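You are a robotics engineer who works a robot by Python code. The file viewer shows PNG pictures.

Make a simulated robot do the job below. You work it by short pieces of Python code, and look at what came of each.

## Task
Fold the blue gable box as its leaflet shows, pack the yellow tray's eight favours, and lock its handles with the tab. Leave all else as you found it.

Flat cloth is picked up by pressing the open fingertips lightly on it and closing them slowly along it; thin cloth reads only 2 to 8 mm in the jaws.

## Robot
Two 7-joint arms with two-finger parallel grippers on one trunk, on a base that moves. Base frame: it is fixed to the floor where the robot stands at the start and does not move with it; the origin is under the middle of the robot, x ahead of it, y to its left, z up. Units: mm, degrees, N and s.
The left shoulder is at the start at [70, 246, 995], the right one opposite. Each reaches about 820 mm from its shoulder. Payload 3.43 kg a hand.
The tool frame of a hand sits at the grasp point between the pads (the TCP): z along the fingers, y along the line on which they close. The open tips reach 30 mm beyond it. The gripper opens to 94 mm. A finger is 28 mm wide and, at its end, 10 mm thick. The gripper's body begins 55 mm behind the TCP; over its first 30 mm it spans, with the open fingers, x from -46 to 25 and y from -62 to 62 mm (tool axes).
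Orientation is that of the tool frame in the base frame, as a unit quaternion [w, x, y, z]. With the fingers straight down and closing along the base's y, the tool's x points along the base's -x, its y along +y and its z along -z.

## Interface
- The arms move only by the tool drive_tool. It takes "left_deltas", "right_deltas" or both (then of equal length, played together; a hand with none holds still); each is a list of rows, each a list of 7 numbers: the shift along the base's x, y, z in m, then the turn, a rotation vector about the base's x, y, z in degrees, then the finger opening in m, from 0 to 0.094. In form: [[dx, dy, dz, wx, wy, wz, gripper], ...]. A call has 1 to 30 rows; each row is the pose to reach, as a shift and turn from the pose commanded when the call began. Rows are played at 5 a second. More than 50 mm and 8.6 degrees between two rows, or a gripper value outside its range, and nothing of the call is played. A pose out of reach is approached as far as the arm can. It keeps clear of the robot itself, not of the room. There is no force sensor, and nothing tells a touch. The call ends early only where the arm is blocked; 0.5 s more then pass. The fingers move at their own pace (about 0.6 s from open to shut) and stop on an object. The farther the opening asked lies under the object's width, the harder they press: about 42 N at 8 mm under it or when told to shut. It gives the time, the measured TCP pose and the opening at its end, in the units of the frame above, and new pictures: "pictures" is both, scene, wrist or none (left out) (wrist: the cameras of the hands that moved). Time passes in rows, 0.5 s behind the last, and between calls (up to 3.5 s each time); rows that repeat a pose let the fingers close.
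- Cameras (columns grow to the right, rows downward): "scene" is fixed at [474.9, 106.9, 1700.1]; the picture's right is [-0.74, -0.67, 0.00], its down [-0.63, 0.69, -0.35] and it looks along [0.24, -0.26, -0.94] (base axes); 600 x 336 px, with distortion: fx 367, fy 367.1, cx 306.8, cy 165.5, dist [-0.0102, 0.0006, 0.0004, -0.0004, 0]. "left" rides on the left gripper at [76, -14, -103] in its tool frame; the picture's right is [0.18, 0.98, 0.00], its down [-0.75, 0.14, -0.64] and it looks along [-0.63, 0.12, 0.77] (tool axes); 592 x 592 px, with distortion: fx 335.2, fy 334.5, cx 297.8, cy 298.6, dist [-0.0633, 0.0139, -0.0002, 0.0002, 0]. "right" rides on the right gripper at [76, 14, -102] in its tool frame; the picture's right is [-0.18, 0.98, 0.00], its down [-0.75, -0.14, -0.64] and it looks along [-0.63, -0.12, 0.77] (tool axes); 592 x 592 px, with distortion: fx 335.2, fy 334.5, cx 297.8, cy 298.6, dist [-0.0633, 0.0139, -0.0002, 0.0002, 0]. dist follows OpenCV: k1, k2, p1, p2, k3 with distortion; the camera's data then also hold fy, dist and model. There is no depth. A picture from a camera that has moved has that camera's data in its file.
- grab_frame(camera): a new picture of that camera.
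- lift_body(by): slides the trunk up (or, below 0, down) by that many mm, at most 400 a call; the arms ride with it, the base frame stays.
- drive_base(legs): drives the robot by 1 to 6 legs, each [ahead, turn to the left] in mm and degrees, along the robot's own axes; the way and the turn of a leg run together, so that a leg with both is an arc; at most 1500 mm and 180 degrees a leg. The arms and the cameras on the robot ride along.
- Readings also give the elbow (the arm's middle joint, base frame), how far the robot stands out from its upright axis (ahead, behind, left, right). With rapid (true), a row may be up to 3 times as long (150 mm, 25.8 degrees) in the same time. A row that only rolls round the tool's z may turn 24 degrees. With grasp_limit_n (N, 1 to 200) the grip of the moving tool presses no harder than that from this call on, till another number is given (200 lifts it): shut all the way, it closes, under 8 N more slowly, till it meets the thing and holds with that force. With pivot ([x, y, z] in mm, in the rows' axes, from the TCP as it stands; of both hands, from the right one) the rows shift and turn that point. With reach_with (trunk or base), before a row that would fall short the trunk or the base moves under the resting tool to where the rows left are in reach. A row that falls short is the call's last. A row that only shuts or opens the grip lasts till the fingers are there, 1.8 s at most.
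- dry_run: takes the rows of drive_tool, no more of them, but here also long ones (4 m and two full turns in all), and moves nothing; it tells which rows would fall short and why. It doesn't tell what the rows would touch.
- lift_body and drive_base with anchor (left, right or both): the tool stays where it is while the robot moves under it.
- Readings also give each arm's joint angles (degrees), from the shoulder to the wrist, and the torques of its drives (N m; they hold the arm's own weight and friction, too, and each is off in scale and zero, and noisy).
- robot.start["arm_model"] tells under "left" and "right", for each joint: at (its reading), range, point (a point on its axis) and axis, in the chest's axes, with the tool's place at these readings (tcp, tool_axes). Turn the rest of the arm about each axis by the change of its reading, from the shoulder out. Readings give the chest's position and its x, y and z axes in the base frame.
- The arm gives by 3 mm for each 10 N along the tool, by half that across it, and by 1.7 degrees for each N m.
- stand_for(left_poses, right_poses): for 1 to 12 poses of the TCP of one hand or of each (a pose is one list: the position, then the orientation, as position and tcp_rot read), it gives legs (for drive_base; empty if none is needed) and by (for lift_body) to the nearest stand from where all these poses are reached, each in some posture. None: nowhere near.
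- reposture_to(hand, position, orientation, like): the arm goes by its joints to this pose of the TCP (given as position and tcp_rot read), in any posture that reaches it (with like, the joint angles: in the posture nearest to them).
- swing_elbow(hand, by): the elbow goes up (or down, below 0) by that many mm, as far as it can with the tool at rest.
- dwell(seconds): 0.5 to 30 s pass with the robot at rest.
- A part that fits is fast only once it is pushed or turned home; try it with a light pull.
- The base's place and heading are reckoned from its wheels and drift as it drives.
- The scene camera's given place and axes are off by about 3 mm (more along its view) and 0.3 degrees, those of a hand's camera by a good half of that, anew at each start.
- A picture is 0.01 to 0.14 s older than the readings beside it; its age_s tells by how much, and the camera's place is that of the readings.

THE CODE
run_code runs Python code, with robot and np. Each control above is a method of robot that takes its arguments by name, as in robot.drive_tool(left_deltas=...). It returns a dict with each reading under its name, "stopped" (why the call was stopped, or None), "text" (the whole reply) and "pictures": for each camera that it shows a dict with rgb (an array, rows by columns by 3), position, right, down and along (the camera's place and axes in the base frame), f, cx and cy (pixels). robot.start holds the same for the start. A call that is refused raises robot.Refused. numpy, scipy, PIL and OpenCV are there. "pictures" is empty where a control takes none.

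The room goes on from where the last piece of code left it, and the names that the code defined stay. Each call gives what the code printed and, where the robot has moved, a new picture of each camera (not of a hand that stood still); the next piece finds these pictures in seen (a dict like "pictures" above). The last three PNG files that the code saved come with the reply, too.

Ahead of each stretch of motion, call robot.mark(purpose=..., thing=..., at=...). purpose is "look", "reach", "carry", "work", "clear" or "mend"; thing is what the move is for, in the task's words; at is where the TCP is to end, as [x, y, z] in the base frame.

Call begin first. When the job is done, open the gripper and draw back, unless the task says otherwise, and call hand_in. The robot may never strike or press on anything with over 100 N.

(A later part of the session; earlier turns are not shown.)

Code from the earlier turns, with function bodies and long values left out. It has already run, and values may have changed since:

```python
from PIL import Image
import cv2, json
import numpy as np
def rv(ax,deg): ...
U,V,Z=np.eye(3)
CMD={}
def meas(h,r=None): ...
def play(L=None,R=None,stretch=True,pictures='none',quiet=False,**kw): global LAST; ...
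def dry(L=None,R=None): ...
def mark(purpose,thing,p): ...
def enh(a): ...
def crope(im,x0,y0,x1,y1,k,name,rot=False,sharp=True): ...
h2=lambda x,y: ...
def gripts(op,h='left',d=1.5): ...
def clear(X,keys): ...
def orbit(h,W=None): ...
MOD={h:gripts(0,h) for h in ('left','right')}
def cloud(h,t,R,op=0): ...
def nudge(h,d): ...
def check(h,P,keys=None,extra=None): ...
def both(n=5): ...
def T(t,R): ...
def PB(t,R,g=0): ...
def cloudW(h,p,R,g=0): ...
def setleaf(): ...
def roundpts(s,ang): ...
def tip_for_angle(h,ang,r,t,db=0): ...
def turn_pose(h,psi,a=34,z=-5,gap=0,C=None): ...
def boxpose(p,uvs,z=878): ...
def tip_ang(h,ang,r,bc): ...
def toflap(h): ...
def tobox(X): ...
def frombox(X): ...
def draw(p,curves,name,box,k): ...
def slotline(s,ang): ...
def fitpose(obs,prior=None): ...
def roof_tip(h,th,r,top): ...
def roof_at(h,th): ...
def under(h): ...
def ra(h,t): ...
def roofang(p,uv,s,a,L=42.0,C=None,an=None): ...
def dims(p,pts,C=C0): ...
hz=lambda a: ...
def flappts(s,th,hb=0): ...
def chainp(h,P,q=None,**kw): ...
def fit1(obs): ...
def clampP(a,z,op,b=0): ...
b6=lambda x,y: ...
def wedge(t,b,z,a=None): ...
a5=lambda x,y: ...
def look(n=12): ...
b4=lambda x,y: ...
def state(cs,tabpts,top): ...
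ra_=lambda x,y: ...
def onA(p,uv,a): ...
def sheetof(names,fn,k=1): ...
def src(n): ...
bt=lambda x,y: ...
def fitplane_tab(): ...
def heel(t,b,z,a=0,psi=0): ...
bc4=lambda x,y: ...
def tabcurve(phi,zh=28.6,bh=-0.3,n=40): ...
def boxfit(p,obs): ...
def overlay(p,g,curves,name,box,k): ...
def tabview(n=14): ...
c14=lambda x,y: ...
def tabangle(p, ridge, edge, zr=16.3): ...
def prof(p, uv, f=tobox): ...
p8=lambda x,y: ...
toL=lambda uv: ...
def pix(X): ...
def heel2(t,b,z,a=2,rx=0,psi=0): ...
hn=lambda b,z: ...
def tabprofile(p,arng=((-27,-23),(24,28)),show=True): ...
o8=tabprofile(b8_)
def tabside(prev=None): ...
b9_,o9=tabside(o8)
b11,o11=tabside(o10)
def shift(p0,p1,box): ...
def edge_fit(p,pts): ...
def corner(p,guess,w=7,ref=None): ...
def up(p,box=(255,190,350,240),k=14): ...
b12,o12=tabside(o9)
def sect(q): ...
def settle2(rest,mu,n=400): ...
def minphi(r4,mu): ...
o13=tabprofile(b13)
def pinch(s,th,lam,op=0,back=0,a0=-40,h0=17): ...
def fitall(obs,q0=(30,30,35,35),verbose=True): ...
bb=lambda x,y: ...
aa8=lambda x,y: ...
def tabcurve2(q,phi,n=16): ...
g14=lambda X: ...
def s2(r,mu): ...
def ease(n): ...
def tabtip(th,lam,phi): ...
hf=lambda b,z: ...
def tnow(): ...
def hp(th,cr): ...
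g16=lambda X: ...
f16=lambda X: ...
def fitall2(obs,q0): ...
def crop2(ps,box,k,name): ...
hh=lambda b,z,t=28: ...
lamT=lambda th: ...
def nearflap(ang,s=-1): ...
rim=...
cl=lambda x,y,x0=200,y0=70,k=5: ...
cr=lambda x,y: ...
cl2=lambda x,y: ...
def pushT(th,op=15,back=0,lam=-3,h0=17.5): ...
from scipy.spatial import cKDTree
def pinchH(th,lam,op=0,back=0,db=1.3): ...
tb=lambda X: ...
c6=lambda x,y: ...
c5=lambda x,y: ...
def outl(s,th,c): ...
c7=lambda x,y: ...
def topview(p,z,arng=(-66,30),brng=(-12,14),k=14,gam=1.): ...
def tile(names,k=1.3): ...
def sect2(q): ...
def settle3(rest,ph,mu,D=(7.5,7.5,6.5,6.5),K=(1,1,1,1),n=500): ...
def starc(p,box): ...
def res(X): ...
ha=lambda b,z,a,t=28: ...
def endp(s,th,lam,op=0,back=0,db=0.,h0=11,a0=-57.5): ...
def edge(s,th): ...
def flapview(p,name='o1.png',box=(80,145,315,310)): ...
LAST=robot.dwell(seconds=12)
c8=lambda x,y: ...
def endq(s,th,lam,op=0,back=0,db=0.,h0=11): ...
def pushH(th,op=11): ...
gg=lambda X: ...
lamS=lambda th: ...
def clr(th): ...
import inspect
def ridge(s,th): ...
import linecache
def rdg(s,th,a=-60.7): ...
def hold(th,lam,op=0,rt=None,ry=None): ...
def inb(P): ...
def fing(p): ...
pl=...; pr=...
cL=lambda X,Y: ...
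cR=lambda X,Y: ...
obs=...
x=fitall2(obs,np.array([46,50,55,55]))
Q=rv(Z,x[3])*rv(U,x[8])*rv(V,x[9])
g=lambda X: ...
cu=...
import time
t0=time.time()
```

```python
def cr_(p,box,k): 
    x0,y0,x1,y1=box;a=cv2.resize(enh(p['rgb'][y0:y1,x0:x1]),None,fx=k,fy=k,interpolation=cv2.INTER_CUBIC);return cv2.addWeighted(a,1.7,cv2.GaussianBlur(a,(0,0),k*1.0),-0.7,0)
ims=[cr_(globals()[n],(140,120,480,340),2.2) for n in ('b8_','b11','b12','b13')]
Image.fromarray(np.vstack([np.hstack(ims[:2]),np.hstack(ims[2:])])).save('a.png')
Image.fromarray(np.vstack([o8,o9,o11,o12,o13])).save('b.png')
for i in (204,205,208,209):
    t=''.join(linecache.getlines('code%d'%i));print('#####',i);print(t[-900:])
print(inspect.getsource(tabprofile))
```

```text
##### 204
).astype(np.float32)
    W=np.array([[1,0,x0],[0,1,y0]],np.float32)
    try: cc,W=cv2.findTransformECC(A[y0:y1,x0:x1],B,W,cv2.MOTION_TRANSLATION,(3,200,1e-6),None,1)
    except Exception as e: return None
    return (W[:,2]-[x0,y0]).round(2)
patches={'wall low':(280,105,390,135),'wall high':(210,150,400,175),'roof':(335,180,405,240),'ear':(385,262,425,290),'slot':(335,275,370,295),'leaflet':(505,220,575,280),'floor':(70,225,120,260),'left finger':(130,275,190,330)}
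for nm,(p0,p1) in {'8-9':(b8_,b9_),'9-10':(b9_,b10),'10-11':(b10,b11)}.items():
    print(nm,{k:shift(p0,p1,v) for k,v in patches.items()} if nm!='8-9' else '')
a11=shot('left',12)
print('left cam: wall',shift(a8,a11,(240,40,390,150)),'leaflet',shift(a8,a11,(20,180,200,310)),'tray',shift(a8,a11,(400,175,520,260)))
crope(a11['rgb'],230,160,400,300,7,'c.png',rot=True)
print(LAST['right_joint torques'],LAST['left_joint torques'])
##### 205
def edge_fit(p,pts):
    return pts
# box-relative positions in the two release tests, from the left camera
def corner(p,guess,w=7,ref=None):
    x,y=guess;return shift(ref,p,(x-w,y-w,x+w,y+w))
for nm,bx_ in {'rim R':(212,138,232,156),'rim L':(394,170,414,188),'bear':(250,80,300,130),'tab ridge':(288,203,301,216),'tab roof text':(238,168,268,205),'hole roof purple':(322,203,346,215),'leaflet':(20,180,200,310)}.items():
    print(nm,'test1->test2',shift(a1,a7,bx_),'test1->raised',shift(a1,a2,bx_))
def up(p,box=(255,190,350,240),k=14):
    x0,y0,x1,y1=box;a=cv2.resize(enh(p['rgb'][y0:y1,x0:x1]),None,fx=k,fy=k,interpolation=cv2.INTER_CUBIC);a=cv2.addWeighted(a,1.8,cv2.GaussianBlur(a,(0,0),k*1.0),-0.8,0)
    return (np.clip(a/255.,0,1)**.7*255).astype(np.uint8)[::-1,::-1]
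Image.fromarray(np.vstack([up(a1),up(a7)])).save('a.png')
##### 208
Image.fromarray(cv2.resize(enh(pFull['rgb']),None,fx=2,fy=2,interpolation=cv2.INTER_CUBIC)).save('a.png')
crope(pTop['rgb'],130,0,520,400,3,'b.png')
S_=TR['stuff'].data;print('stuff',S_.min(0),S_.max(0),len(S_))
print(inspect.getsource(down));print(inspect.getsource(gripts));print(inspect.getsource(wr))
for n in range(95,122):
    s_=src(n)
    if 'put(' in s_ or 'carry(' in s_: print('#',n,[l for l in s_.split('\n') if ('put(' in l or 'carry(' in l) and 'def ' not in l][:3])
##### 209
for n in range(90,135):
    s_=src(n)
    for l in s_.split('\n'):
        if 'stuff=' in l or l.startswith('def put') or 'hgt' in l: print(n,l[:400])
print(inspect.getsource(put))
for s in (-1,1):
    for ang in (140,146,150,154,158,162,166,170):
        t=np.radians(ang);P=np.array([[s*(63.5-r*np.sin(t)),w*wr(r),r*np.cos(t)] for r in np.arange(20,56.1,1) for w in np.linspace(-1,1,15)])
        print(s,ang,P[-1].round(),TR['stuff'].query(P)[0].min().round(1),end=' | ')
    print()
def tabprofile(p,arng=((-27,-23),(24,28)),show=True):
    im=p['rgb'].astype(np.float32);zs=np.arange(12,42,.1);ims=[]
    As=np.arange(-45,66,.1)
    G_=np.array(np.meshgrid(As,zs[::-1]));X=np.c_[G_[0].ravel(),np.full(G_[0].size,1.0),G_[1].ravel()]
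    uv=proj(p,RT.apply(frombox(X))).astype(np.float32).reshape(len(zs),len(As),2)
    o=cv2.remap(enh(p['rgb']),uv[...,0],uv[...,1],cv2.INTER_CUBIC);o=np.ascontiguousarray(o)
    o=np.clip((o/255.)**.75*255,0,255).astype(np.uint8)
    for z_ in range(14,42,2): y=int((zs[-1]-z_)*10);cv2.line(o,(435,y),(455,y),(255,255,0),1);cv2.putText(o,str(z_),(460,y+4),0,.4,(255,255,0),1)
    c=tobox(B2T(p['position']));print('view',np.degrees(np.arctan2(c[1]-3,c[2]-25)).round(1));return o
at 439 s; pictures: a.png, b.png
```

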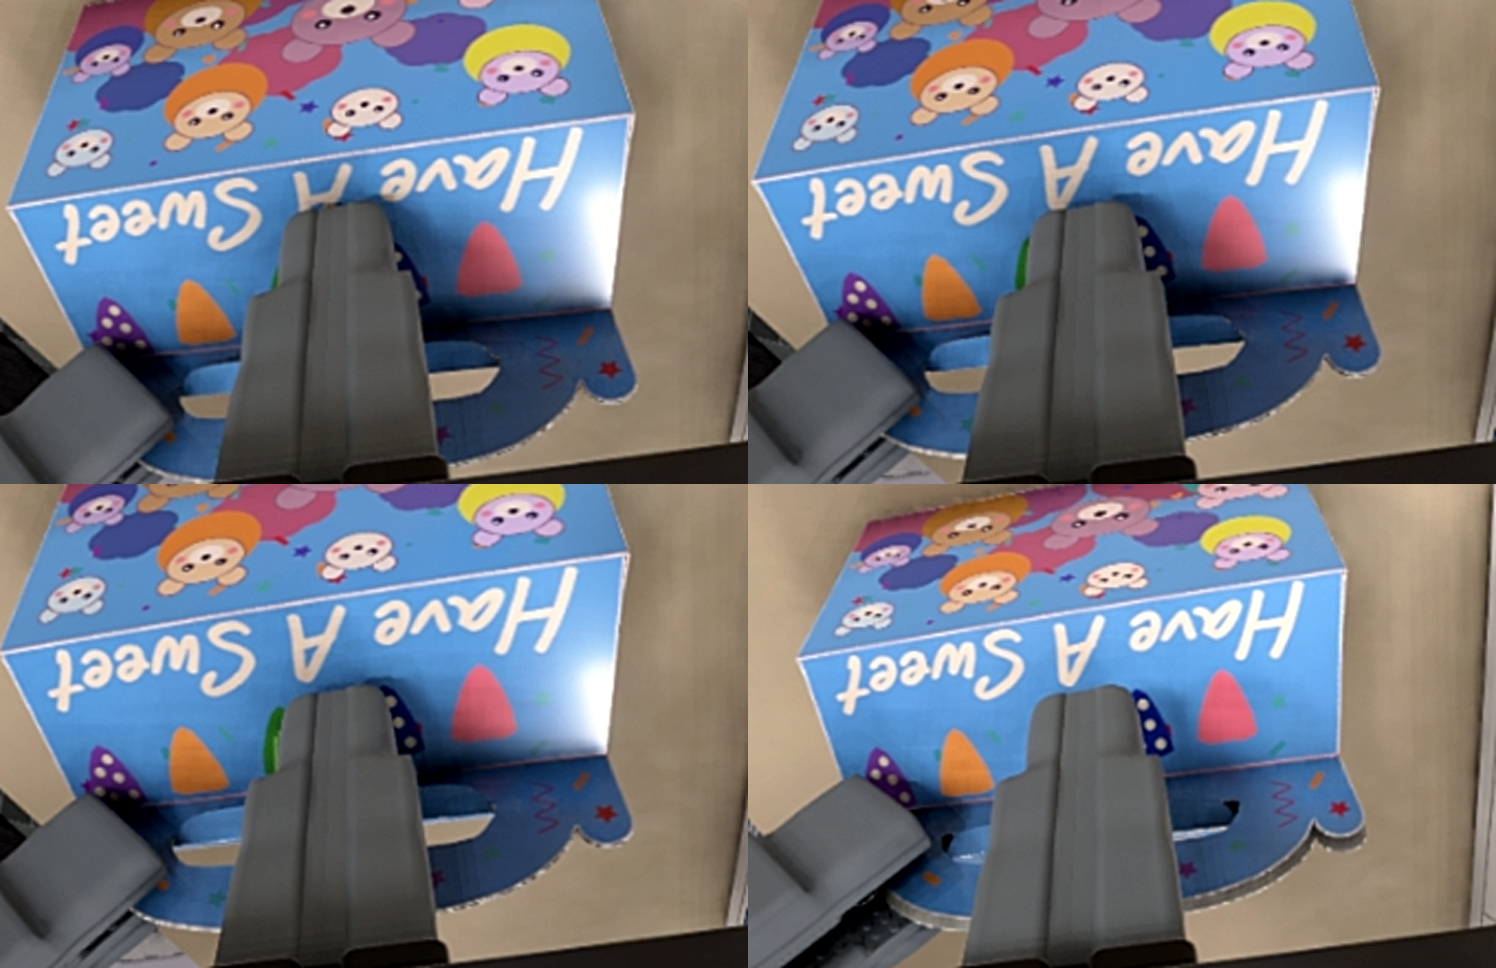

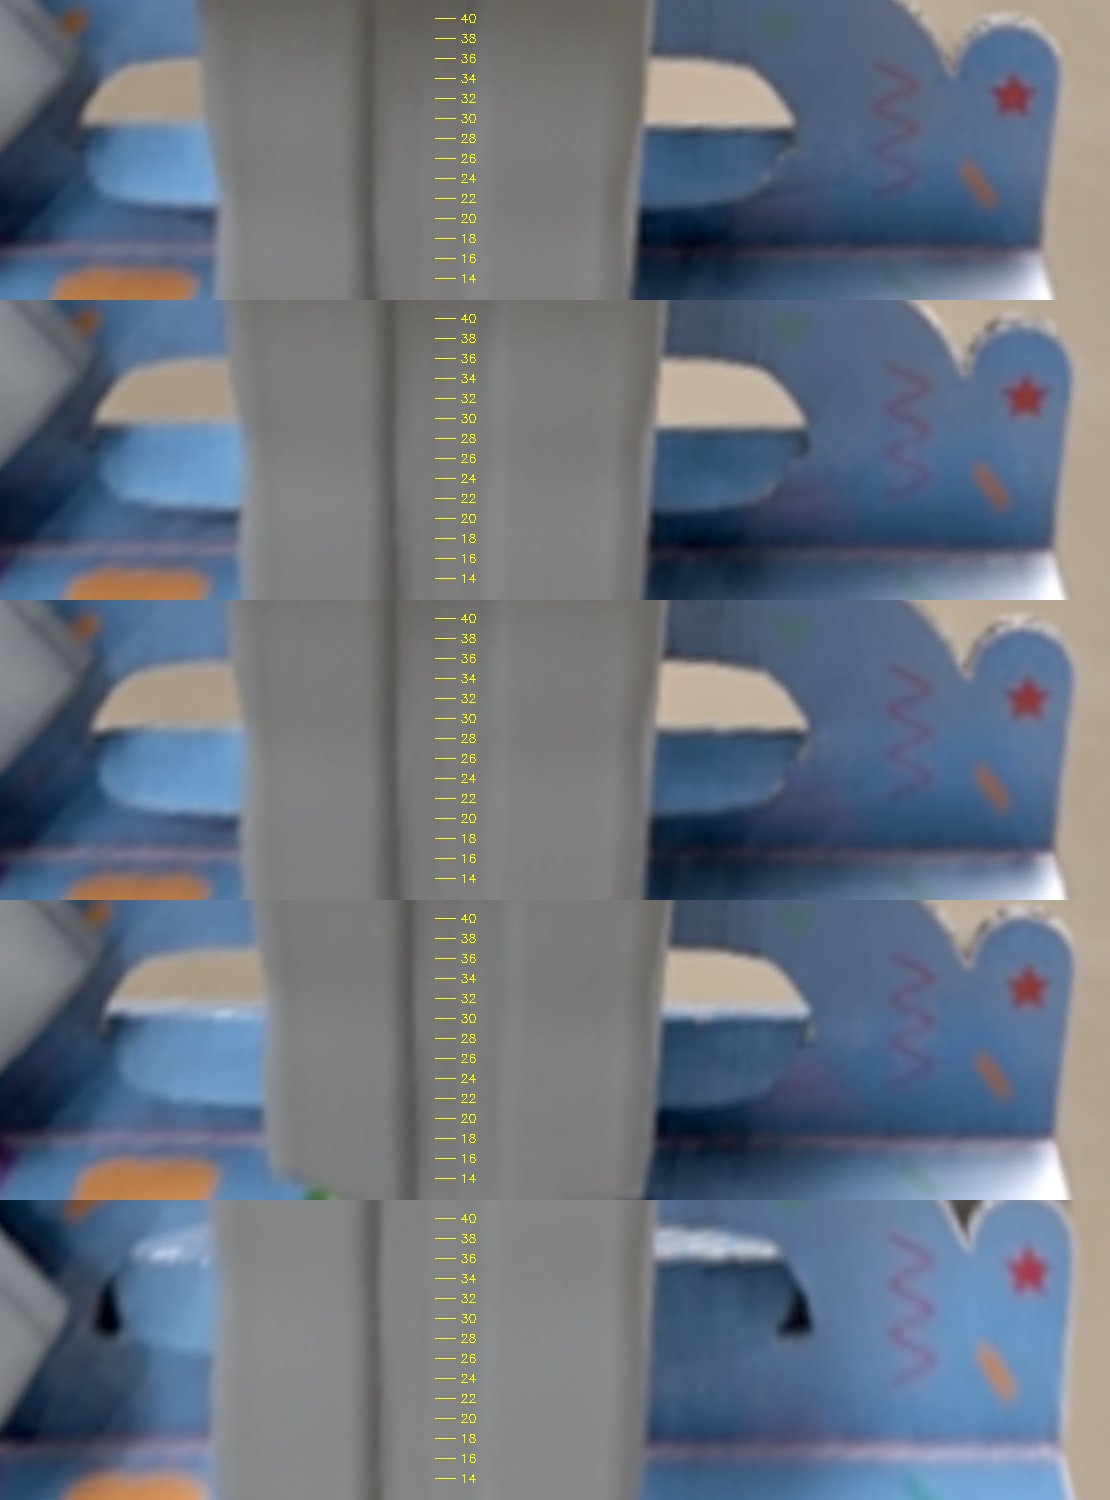

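```python
XN=x[:3].copy();YN=x[3];RN=rv(Z,YN)
inb=lambda P:RN.inv().apply(P-XN)
pm,Rm=meas('right');print('toe',inb(pm+Rm.apply([13.5,0,30])).round(1),'heel',inb(pm+Rm.apply([-13.5,0,30])).round(1),'axes',RN.inv().apply(Rm.as_matrix().T).round(2))
RR=CMD['right'][1]
def toe(a,b,z,R=None): R=R or RR;return (XN+RN.apply([a,b,z])-R.apply([13.5,0,30]),R,0)
def cloud(h,p):
    F,B=MOD[h] if p[2]<.5 else gripts(p[2],h);return inb(p[0]+p[1].apply(F)),inb(p[0]+p[1].apply(B))
def hpt(th,cr,h,s=1): t=np.radians(th);l=np.radians(cr-th);return np.array([s*(38.75-42*np.sin(t)+h*np.sin(l)),42*np.cos(t)+h*np.cos(l)])
for th,cr in ((51.8,49.2),(47,54),(40,56),(34,57),(29,58)): print(th,cr,hpt(th,cr,22).round(1))
F,B=cloud('right',CMD['right']);print(F.min(0),F.max(0))
Ft=MOD['right'][0];print([(z_,np.abs(Ft[np.abs(Ft[:,2]-z_)<1][:,1]).max().round(1),Ft[np.abs(Ft[:,2]-z_)<1][:,0].min().round(1),Ft[np.abs(Ft[:,2]-z_)<1][:,0].max().round(1)) for z_ in (29,25,20,15,10,5,0,-10,-20) if (np.abs(Ft[:,2]-z_)<1).any()])
```

```text
toe [53.8  4.1 92.7] heel [ 54.4 -19.7  79.9] axes [[-0.   0.9  0.5]
 [ 1.   0.  -0. ]
 [-0.   0.5 -0.9]]
51.8 49.2 [ 4.7 48. ]
47 54 [10.7 50.5]
40 56 [17.8 53.3]
34 57 [23.9 55.1]
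29 58 [29.1 56. ]
[ 40.6 -59.4  79.7] [ 72.2   4.7 167.4]
[(29, np.float64(9.4), np.float64(-13.5), np.float64(13.5)), (25, np.float64(10.0), np.float64(-13.5), np.float64(13.5)), (20, np.float64(10.0), np.float64(-13.5), np.float64(13.5)), (15, np.float64(10.0), np.float64(-13.5), np.float64(13.5)), (10, np.float64(10.0), np.float64(-13.5), np.float64(13.5)), (5, np.float64(10.0), np.float64(-13.5), np.float64(13.5)), (0, np.float64(14.0), np.float64(-13.5), np.float64(13.5)), (-10, np.float64(14.0), np.float64(-13.5), np.float64(13.5)), (-20, np.float64(14.0), np.float64(-13.5), np.float64(13.5))]
at 439 s; pictures: none, as the robot has not moved
```

```python
def Rt(t): return RN*rv(U,t-28)*RN.inv()*RR
print(RN.inv().apply(Rt(12).apply([0,0,1])).round(2))
R12=Rt(12);AR=55
Ls=[(44,20,6),(44,20,0),(44,20,0)]+[(44+(74-44)*e,20+4*e,0) for e in ease(6)]+[(74,24,0)]*4
ee=ease(9)
Rs=[toe(54+(AR-54)*e,4.1+(1.5-4.1)*e,92.7+(46.5-92.7)*e**1.3,Rt(28-16*e)) for e in ee]+[toe(AR,b_,z_,R12) for b_,z_ in ((7,47.5),(15,50.5),(23,53),(27.5,54))]
Hs=[(51.8,49.2)]*9+[(49.5,52),(42,56),(34,57),(29.5,58)]
PL=[hold(*s_) for s_ in Ls]
for s_,l_,r_,h_ in zip(Ls,PL,Rs,Hs):
    FL,BL=cloud('left',l_);FR,BR=cloud('right',r_);T_=cKDTree(flappts(-1,s_[0],s_[0]+s_[1]));H_=cKDTree(flappts(1,*h_))
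    print(np.round(s_,0),inb(r_[0]+r_[1].apply([13.5,0,30])).round(1),'R-tab',T_.query(FR)[0].min().round(1),'R-hole',H_.query(FR)[0].min().round(1),'L-hole',H_.query(FL)[0].min().round(1),'hands',cKDTree(np.vstack([FL,BL])).query(np.vstack([FR,BR]))[0].min().round())
for th,lam in ((80,18),(86,12),(91,7),(95,3),(97,2)):
    FL,BL=cloud('left',hold(th,lam));print(th,lam,'R-tab',cKDTree(flappts(-1,th,th+lam)).query(FR)[0].min().round(1),'L-hole',H_.query(FL)[0].min().round(1),'L low',FL[:,2].min().round(1))
dry(L=PL+[hold(th,lam) for th,lam in ((80,18),(86,12),(91,7),(95,3),(97,2))],R=Rs)
print('right to leaflet: max u',max((r_[0]+r_[1].apply(MOD['right'][1]))[:,0].max() for r_ in Rs).round(), 'min z of body',min((r_[0]+r_[1].apply(MOD['right'][1]))[:,2].min() for r_ in Rs).round())
```

```text
[-0.   0.2 -1. ]
[44 20  6] [54.1  3.9 91.2] R-tab 21.9 R-hole 32.1 L-hole 8.4 hands 80.0
[44 20  0] [54.2  3.6 87.9] R-tab 19.8 R-hole 29.8 L-hole 11.1 hands 79.0
[44 20  0] [54.3  3.3 83.2] R-tab 16.3 R-hole 26.3 L-hole 11.1 hands 79.0
[48. 20.  0.] [54.4  3.  77.2] R-tab 14.3 R-hole 21.8 L-hole 9.3 hands 78.0
[53. 21.  0.] [54.6  2.6 70.5] R-tab 12.9 R-hole 16.3 L-hole 7.3 hands 78.0
[59. 22.  0.] [54.7  2.3 63.4] R-tab 11.7 R-hole 10.6 L-hole 5.2 hands 78.0
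[65. 23.  0.] [54.8  2.  56.7] R-tab 10.5 R-hole 5.1 L-hole 3.6 hands 78.0
[70. 24.  0.] [54.9  1.7 50.8] R-tab 9.2 R-hole 3.1 L-hole 2.5 hands 78.0
[74. 24.  0.] [55.   1.5 46.5] R-tab 8.1 R-hole 3.1 L-hole 2.0 hands 78.0
[74 24  0] [55.   7.  47.5] R-tab 8.0 R-hole 0.5 L-hole 3.4 hands 78.0
[74 24  0] [55.  15.  50.5] R-tab 9.3 R-hole 0.3 L-hole 7.0 hands 78.0
[74 24  0] [55. 23. 53.] R-tab 12.8 R-hole 0.2 L-hole 12.4 hands 78.0
[74 24  0] [55.  27.5 54. ] R-tab 16.1 R-hole 0.1 L-hole 15.6 hands 79.0
80 18 R-tab 16.8 L-hole 14.1 L low 18.7
86 12 R-tab 18.7 L-hole 12.0 L low 15.5
91 7 R-tab 21.3 L-hole 9.7 L low 12.7
95 3 R-tab 23.7 L-hole 6.7 L low 10.3
97 2 R-tab 24.9 L-hole 5.4 L low 9.0
left 18 every row is in reach
right 13 every row is in reach
right to leaflet: max u 805.0 min z of body 996.0
at 439 s; pictures: scene
```

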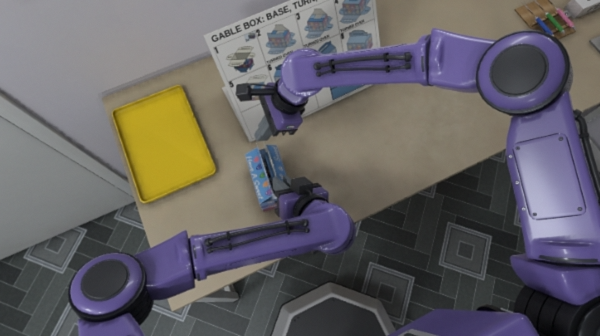

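```python
Ls=[(44,20,6),(44,20,0),(44,20,0)]+[(44+(70-44)*e,20+6*e,0) for e in ease(6)]+[(71,26,0),(73,24,0),(76,22,0),(78,20,0)]
PL=[hold(*s_) for s_ in Ls]
mark('mend','blue gable box: hold the hole roof open and lower the tab roof',PL[-1][0])
play(L=PL,R=Rs,stretch=False)
pl,pr=both(6)
```

```text
t 441.7 chest z 1258.7
left at [627.3 228.  930.4] err [ 0.6 -1.3  0.2] rot err [ 0.   0.  -0.6] w 0.0 q [70.3, 8.6, 72.7, 102.3, -18.1, 117.7, -131.9]
right at [750.5 235.3 959. ] err [-1.3 -1.1 -0.7] rot err [0.1 0.1 0.2] w 0.1 q [108.6, 2.1, 36.7, 69.7, -20.2, -52.7, 144.7]
at 442 s; pictures: scene, right, left, L.png, R.png
```

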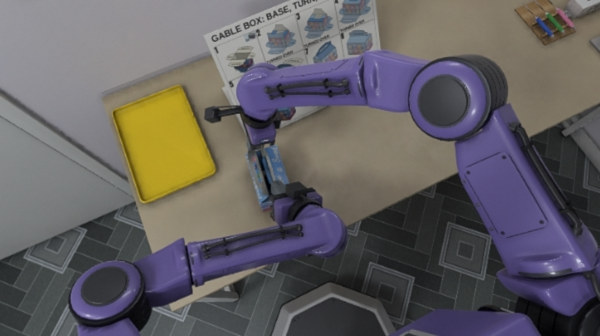

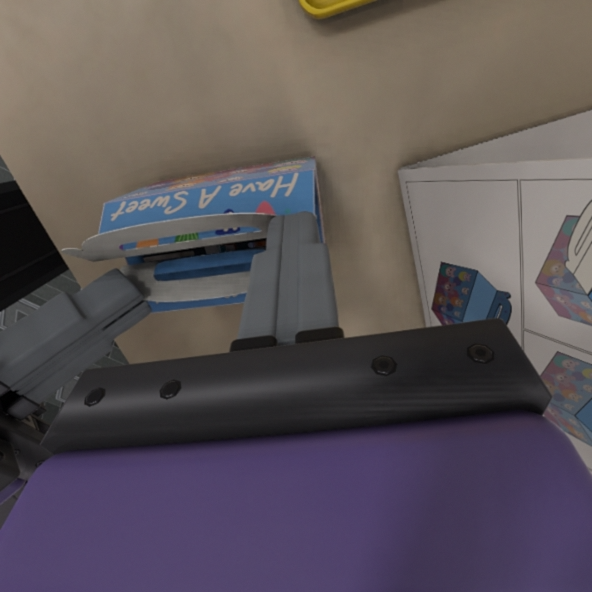

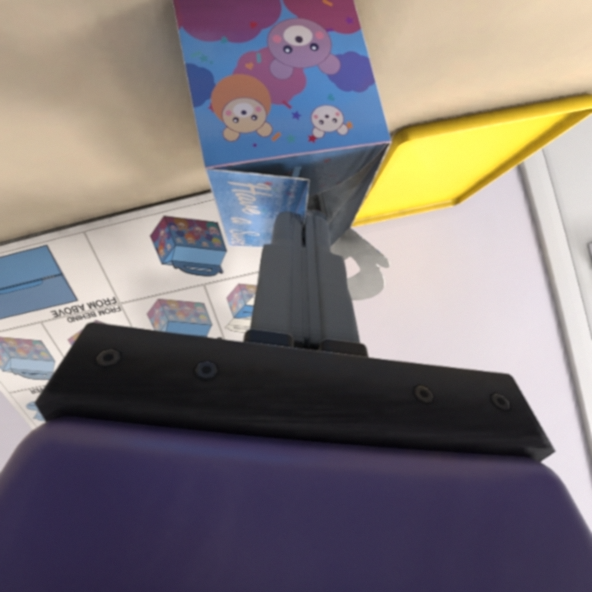

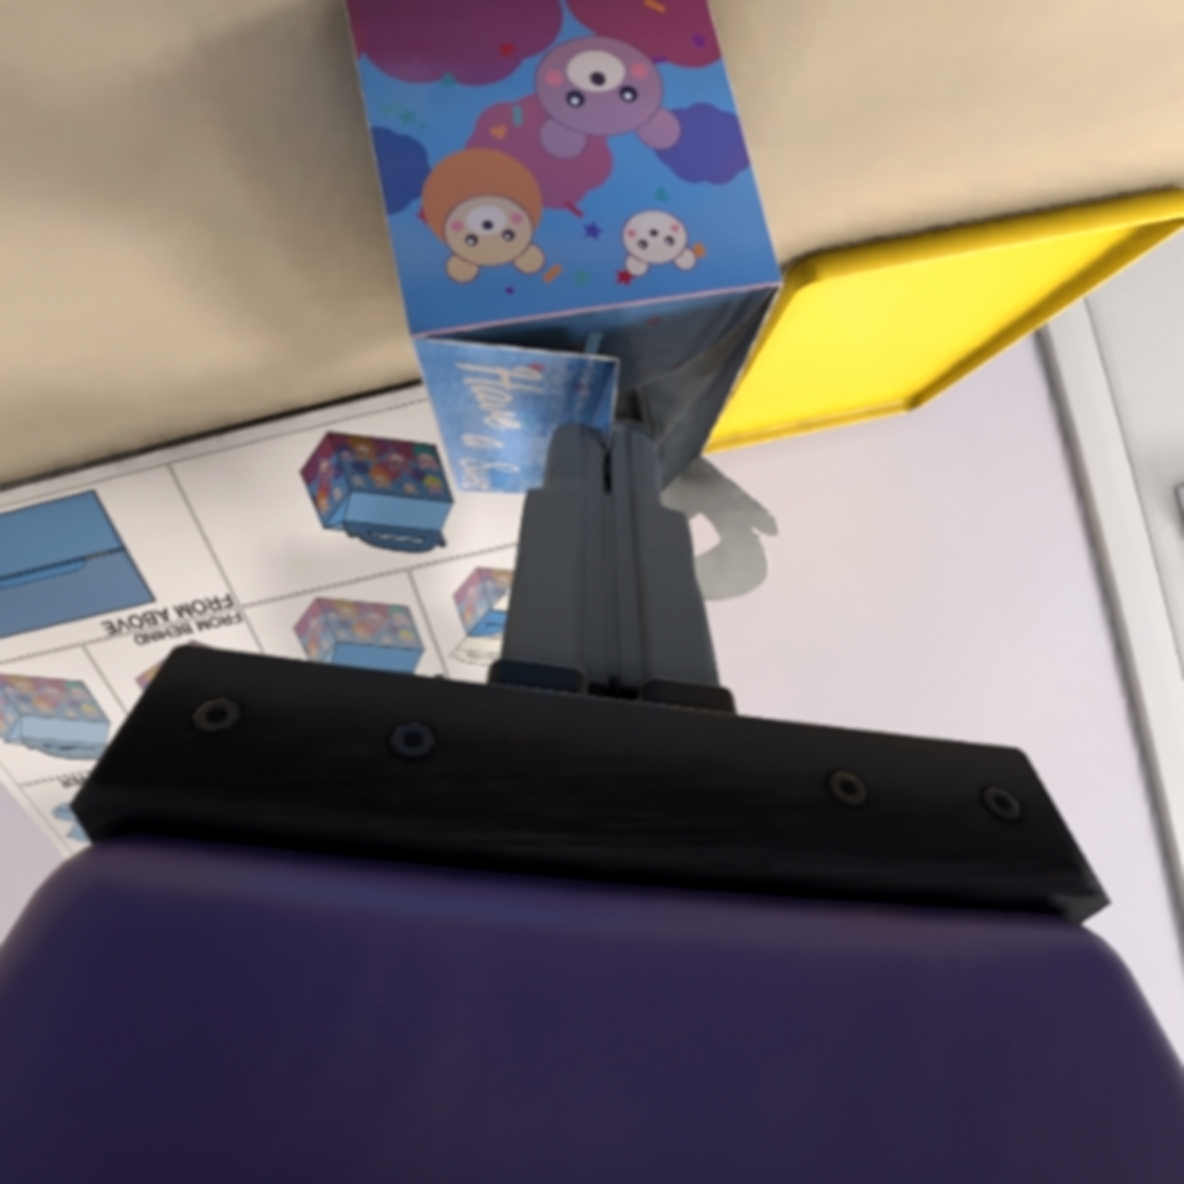

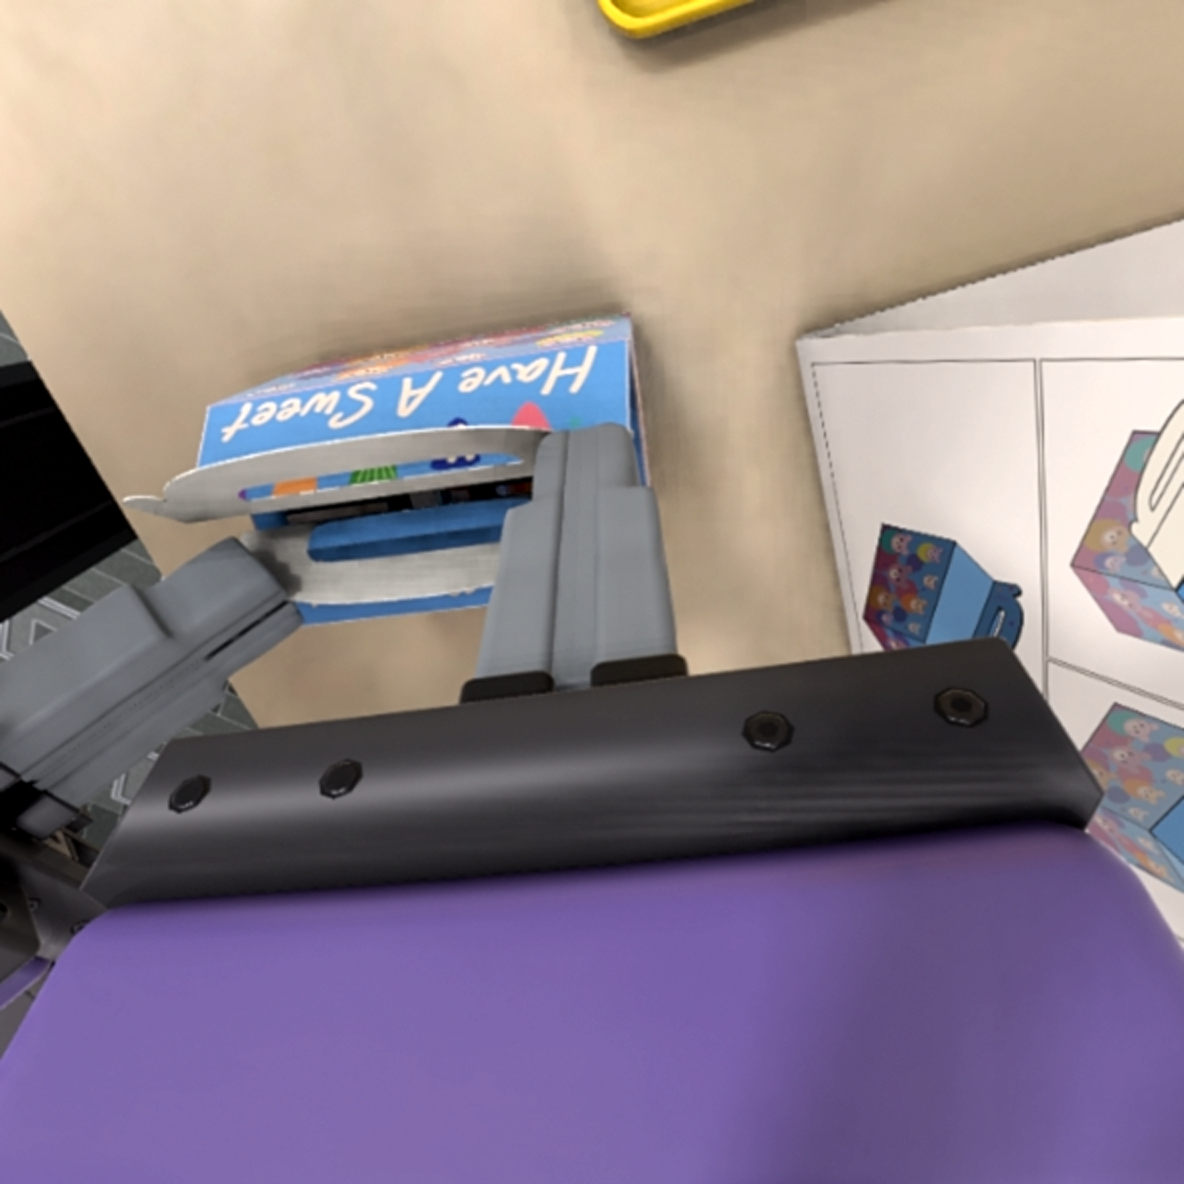

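```python
obs=[(pl,('box',-63.6,-38.75,0),h2(414,336)),(pl,('box',-63.6,38.75,0),h2(781,285)),(pl,('box',63.6,-38.75,0),h2(458,490)),(pl,('h',-1,-60.7,0),h2(617,357)),(pl,('h',1,-60.7,0),h2(704,455)),(pl,('h',1,-51.6,18.9),h2(752,528)),
(pr,('box',63.6,38.75,0),h2(630,337)),(pr,('box',-63.6,38.75,0),h2(207,406)),(pr,('box',-63.6,-38.75,0),h2(302,625)),(pr,('h',1,-60.7,0),h2(184,522)),(pr,('h',1,-51.6,18.9),h2(164,501))]
x=fitall2(obs,np.array([77,33,98,60]))
Q=rv(Z,x[3])*rv(U,x[8])*rv(V,x[9]);g=lambda X:x[:3]+Q.apply(X)
pm,Rm=meas('left');print('ridge in tool',Rm.inv().apply(g(rdg(-1,x[4]))-pm).round(1))
H_=cKDTree(flappts(1,x[5],x[7]))
for th,lam in ((86,12),(91,7),(95,3),(97,2)):
    p=hold(th,lam);FL=Q.inv().apply(p[0]+p[1].apply(MOD['left'][0])-x[:3]);print(th,lam,H_.query(FL)[0].min().round(1))
cu=[(outl(1,x[5],x[7]),(255,0,0)),(ridge(1,x[5]),(255,255,0)),(ridge(-1,x[4]),(0,255,255)),(rim,(255,255,255)),(outl(-1,x[4],x[4]+20),(255,0,255))]
overlay(pl,g,cu,'a.png',(190,120,400,310),5);overlay(pr,g,cu,'b.png',(50,150,335,320),4)
```

```text
box [697.2 233.8 878.8  -7. ] roll,pitch [ 0.7 -0.3] roofs [76.2 35.7] creases [98. 71.] sd [ 0.4  0.4 60.   1.   0.3  0.2] cams [-0.3, -0.3, 0.3, 0.1, -0.0, 0.1, 0.3, 0.3, -0.3, -0.1, -0.1, -0.2] max 3.3
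ridge in tool [26.3  1.  37.3]
86 12 6.7
91 7 4.6
95 3 2.6
97 2 2.2
at 442 s; pictures: a.png, b.png
```

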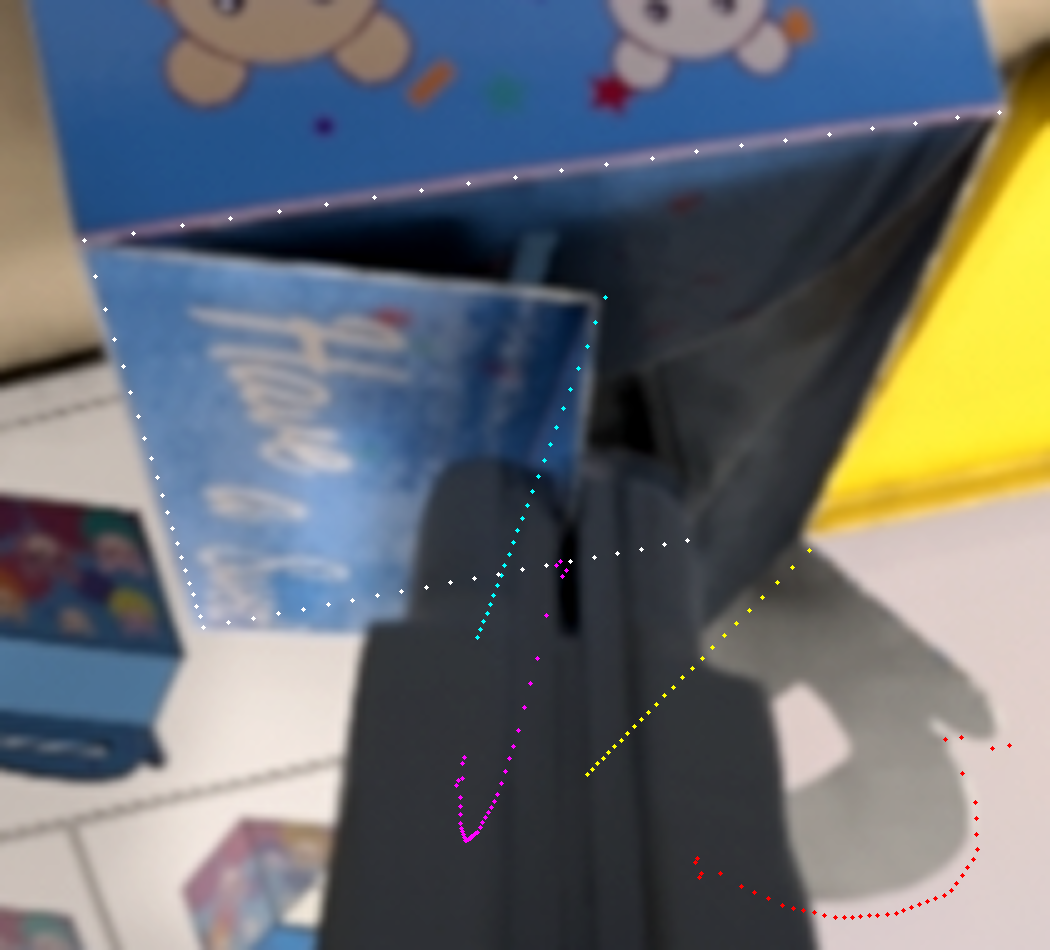

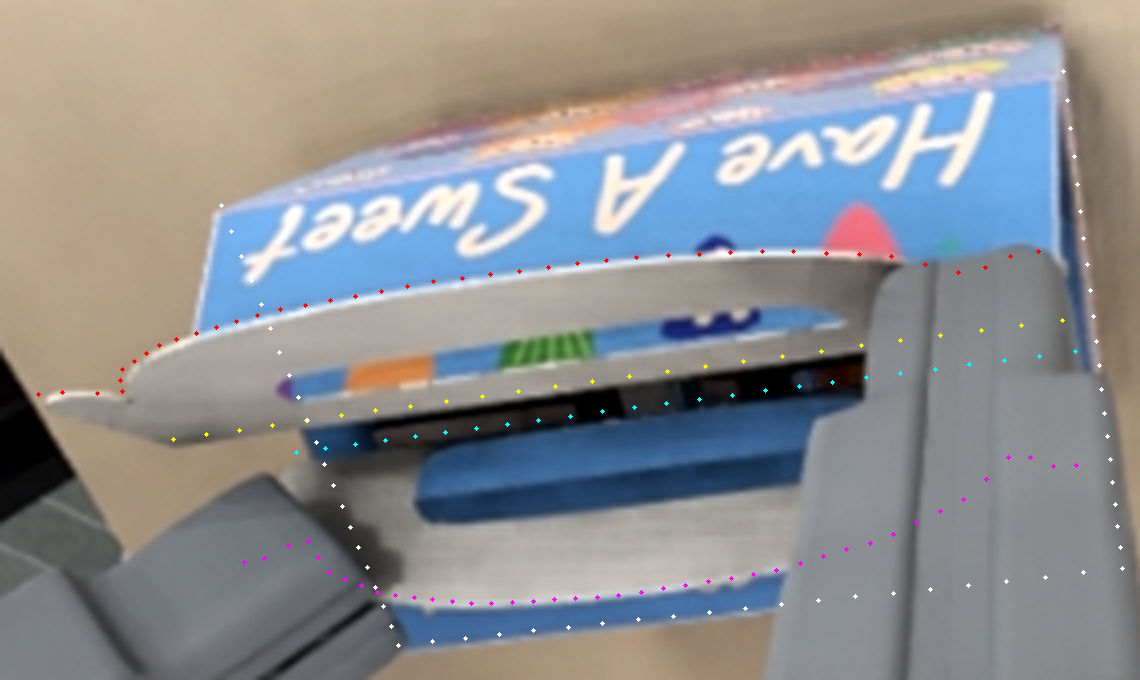

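```python
Ls=[(81,17.5),(85.5,13.5),(90,9.5),(94,6),(97,3.3),(98.5,2),(98.5,2)]
PL=[hold(*s_) for s_ in Ls];PR=[toe(AR,29.5,54.2,R12),toe(AR,31.5,54.4,R12)]
mark('mend','blue gable box: crease the tab roof deeper',PL[-1][0])
play(L=PL,R=PR,stretch=False)
print(LAST['left_joint torques'])
pl,pr=both(6)
```

```text
t 443.5 chest z 1256.6
left at [627.4 242.4 921.7] err [-1.  -1.1  3.7] rot err [ 0.5 -0.2 -0.4] w 0.0 q [61.7, 21.3, 80.3, 110.3, -18.5, 100.2, -119.3]
right at [751.  240.1 961.3] err [-1.2 -0.2  1.2] rot err [0.2 0.  0.1] w 0.1 q [108.6, 1.6, 36.9, 69.2, -19.8, -53.1, 145.0]
[9.86, 0.0, 6.01, 3.0, -0.06, -0.14, 0.29]
at 445 s; pictures: scene, right, left, L.png, R.png
```

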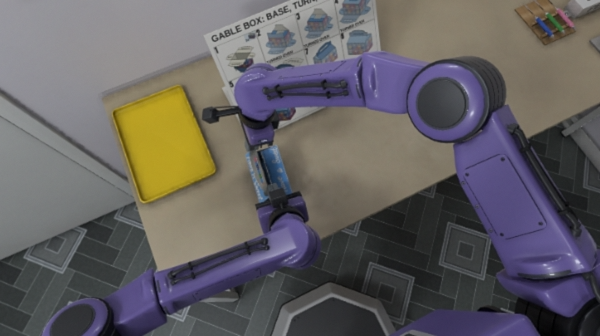

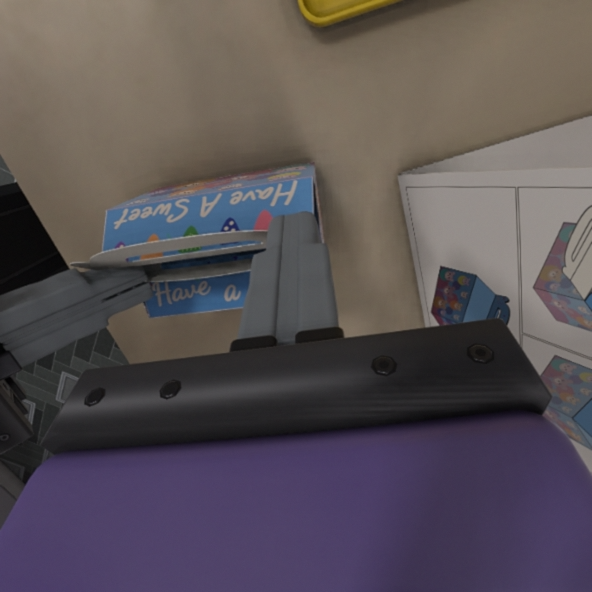

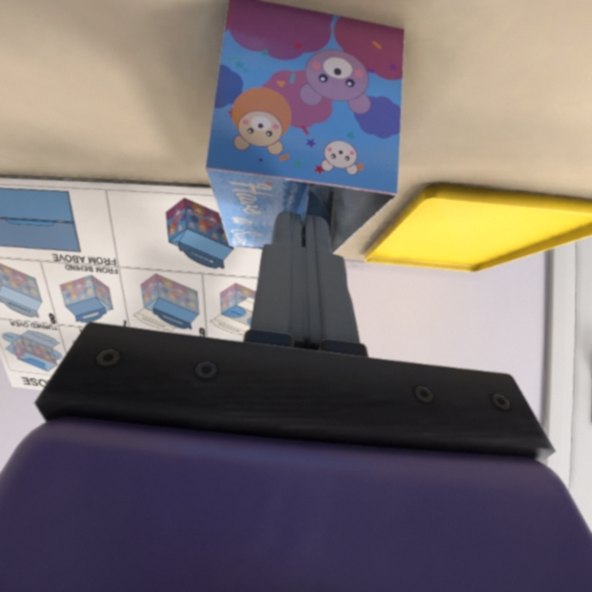

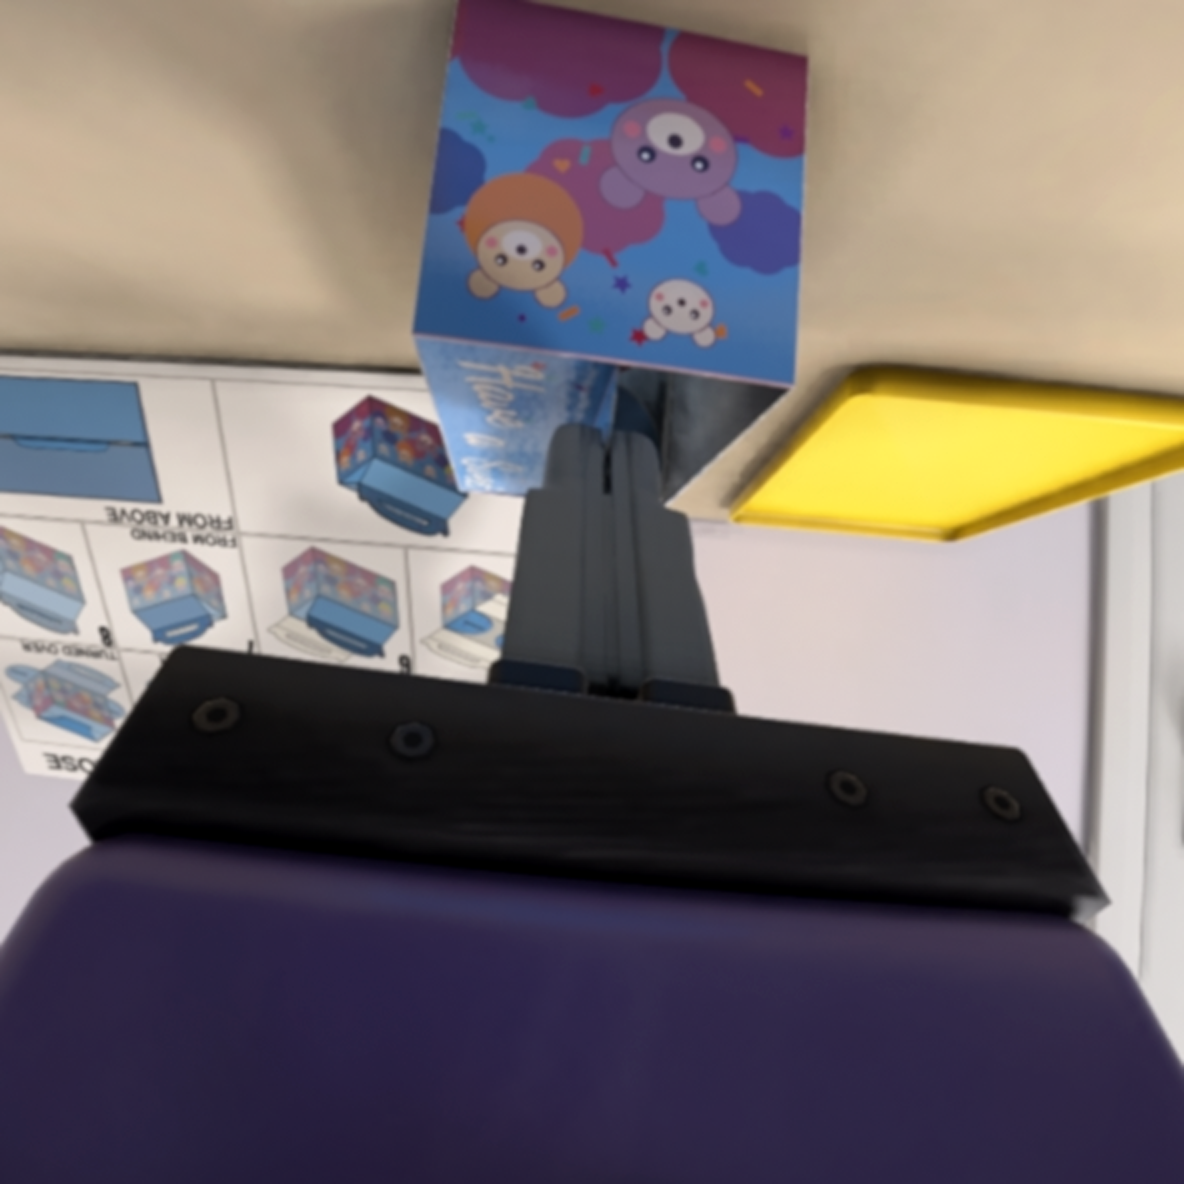

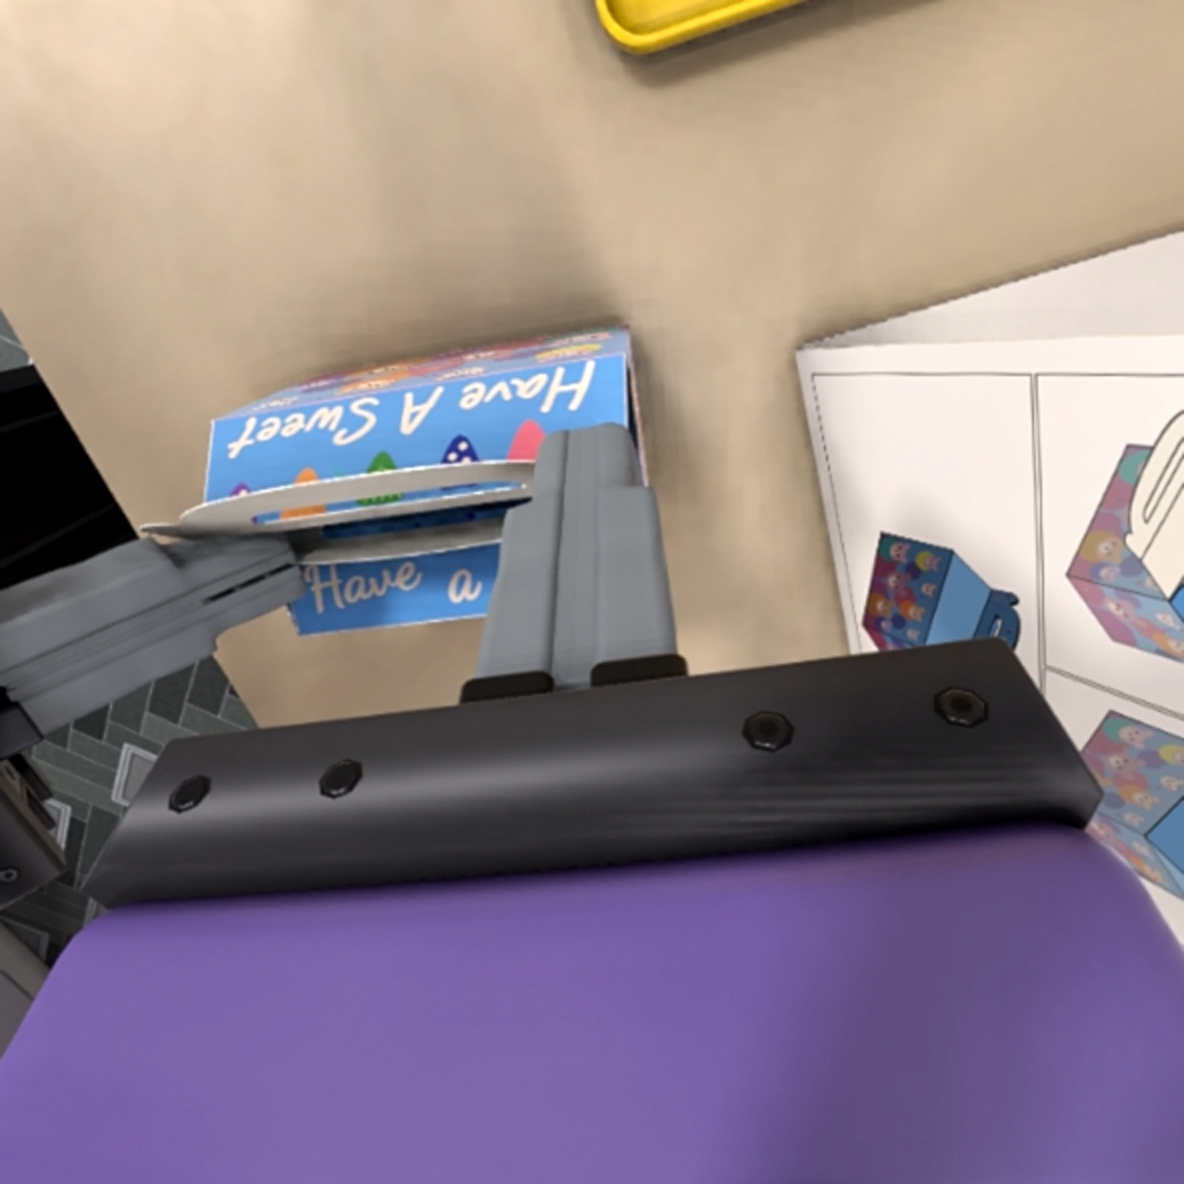

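```python
obs=[(pl,('box',-63.6,-38.75,0),h2(415,334)),(pl,('box',-63.6,38.75,0),h2(794,387)),(pl,('box',63.6,-38.75,0),h2(458,490)),(pl,('box',-63.6,38.75,-79.3),h2(808,57)),(pl,('h',1,-60.7,0),h2(665,503)),
(pr,('box',63.6,38.75,0),h2(626,353)),(pr,('box',-63.6,38.75,0),h2(212,420)),(pr,('box',-63.6,-38.75,0),h2(298,635)),(pr,('h',1,-51.6,18.9),h2(181,527))]
x=fitall2(obs,np.array([92,42,95,55]))
Q=rv(Z,x[3])*rv(U,x[8])*rv(V,x[9]);g=lambda X:x[:3]+Q.apply(X);ig=lambda P:Q.inv().apply(P-x[:3])
pm,Rm=meas('left');rr=ig(pm+Rm.apply([26.3,.8,37.2]));print('tab ridge',rr.round(1),'angle',np.degrees(np.arctan2(rr[1]+38.75,rr[2])).round(1))
H_=cKDTree(flappts(1,x[5],x[7]));FL=ig(pm+Rm.apply(MOD['left'][0]));d_,i_=H_.query(FL);print('L-hole',d_.min().round(1),FL[d_.argmin()].round(1),MOD['left'][0][d_.argmin()])
pm,Rm=meas('right');FR=ig(pm+Rm.apply(MOD['right'][0]));d_,i_=H_.query(FR);print('R-hole',d_.min().round(1),FR[d_.argmin()].round(1),'toe',ig(pm+Rm.apply([13.5,0,30])).round(1))
cu=[(outl(1,x[5],x[7]),(255,0,0)),(ridge(1,x[5]),(255,255,0)),(rim,(255,255,255))]
overlay(pl,g,cu,'a.png',(190,140,410,310),6);overlay(pr,g,cu,'b.png',(50,150,335,325),5)
```

```text
box [695.  235.4 879.6  -7.6] roll,pitch [-0.7 -0.8] roofs [92.  43.2] creases [95. 74.] sd [60.   0.4 60.   1.6  0.2  0.2] cams [-0.1, -0.5, 0.6, 0.1, 0.0, 0.3, 0.1, 0.5, -0.7, -0.0, -0.2, -0.4] max 8.7
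tab ridge [-60.1   0.9  -1.9] angle 92.7
L-hole 1.6 [-44.3   8.3  30.7] [-7.5 10.  25.3]
R-hole 1.4 [47.  23.2 53.9] toe [54.8 31.  54.9]
at 445 s; pictures: a.png, b.png
```

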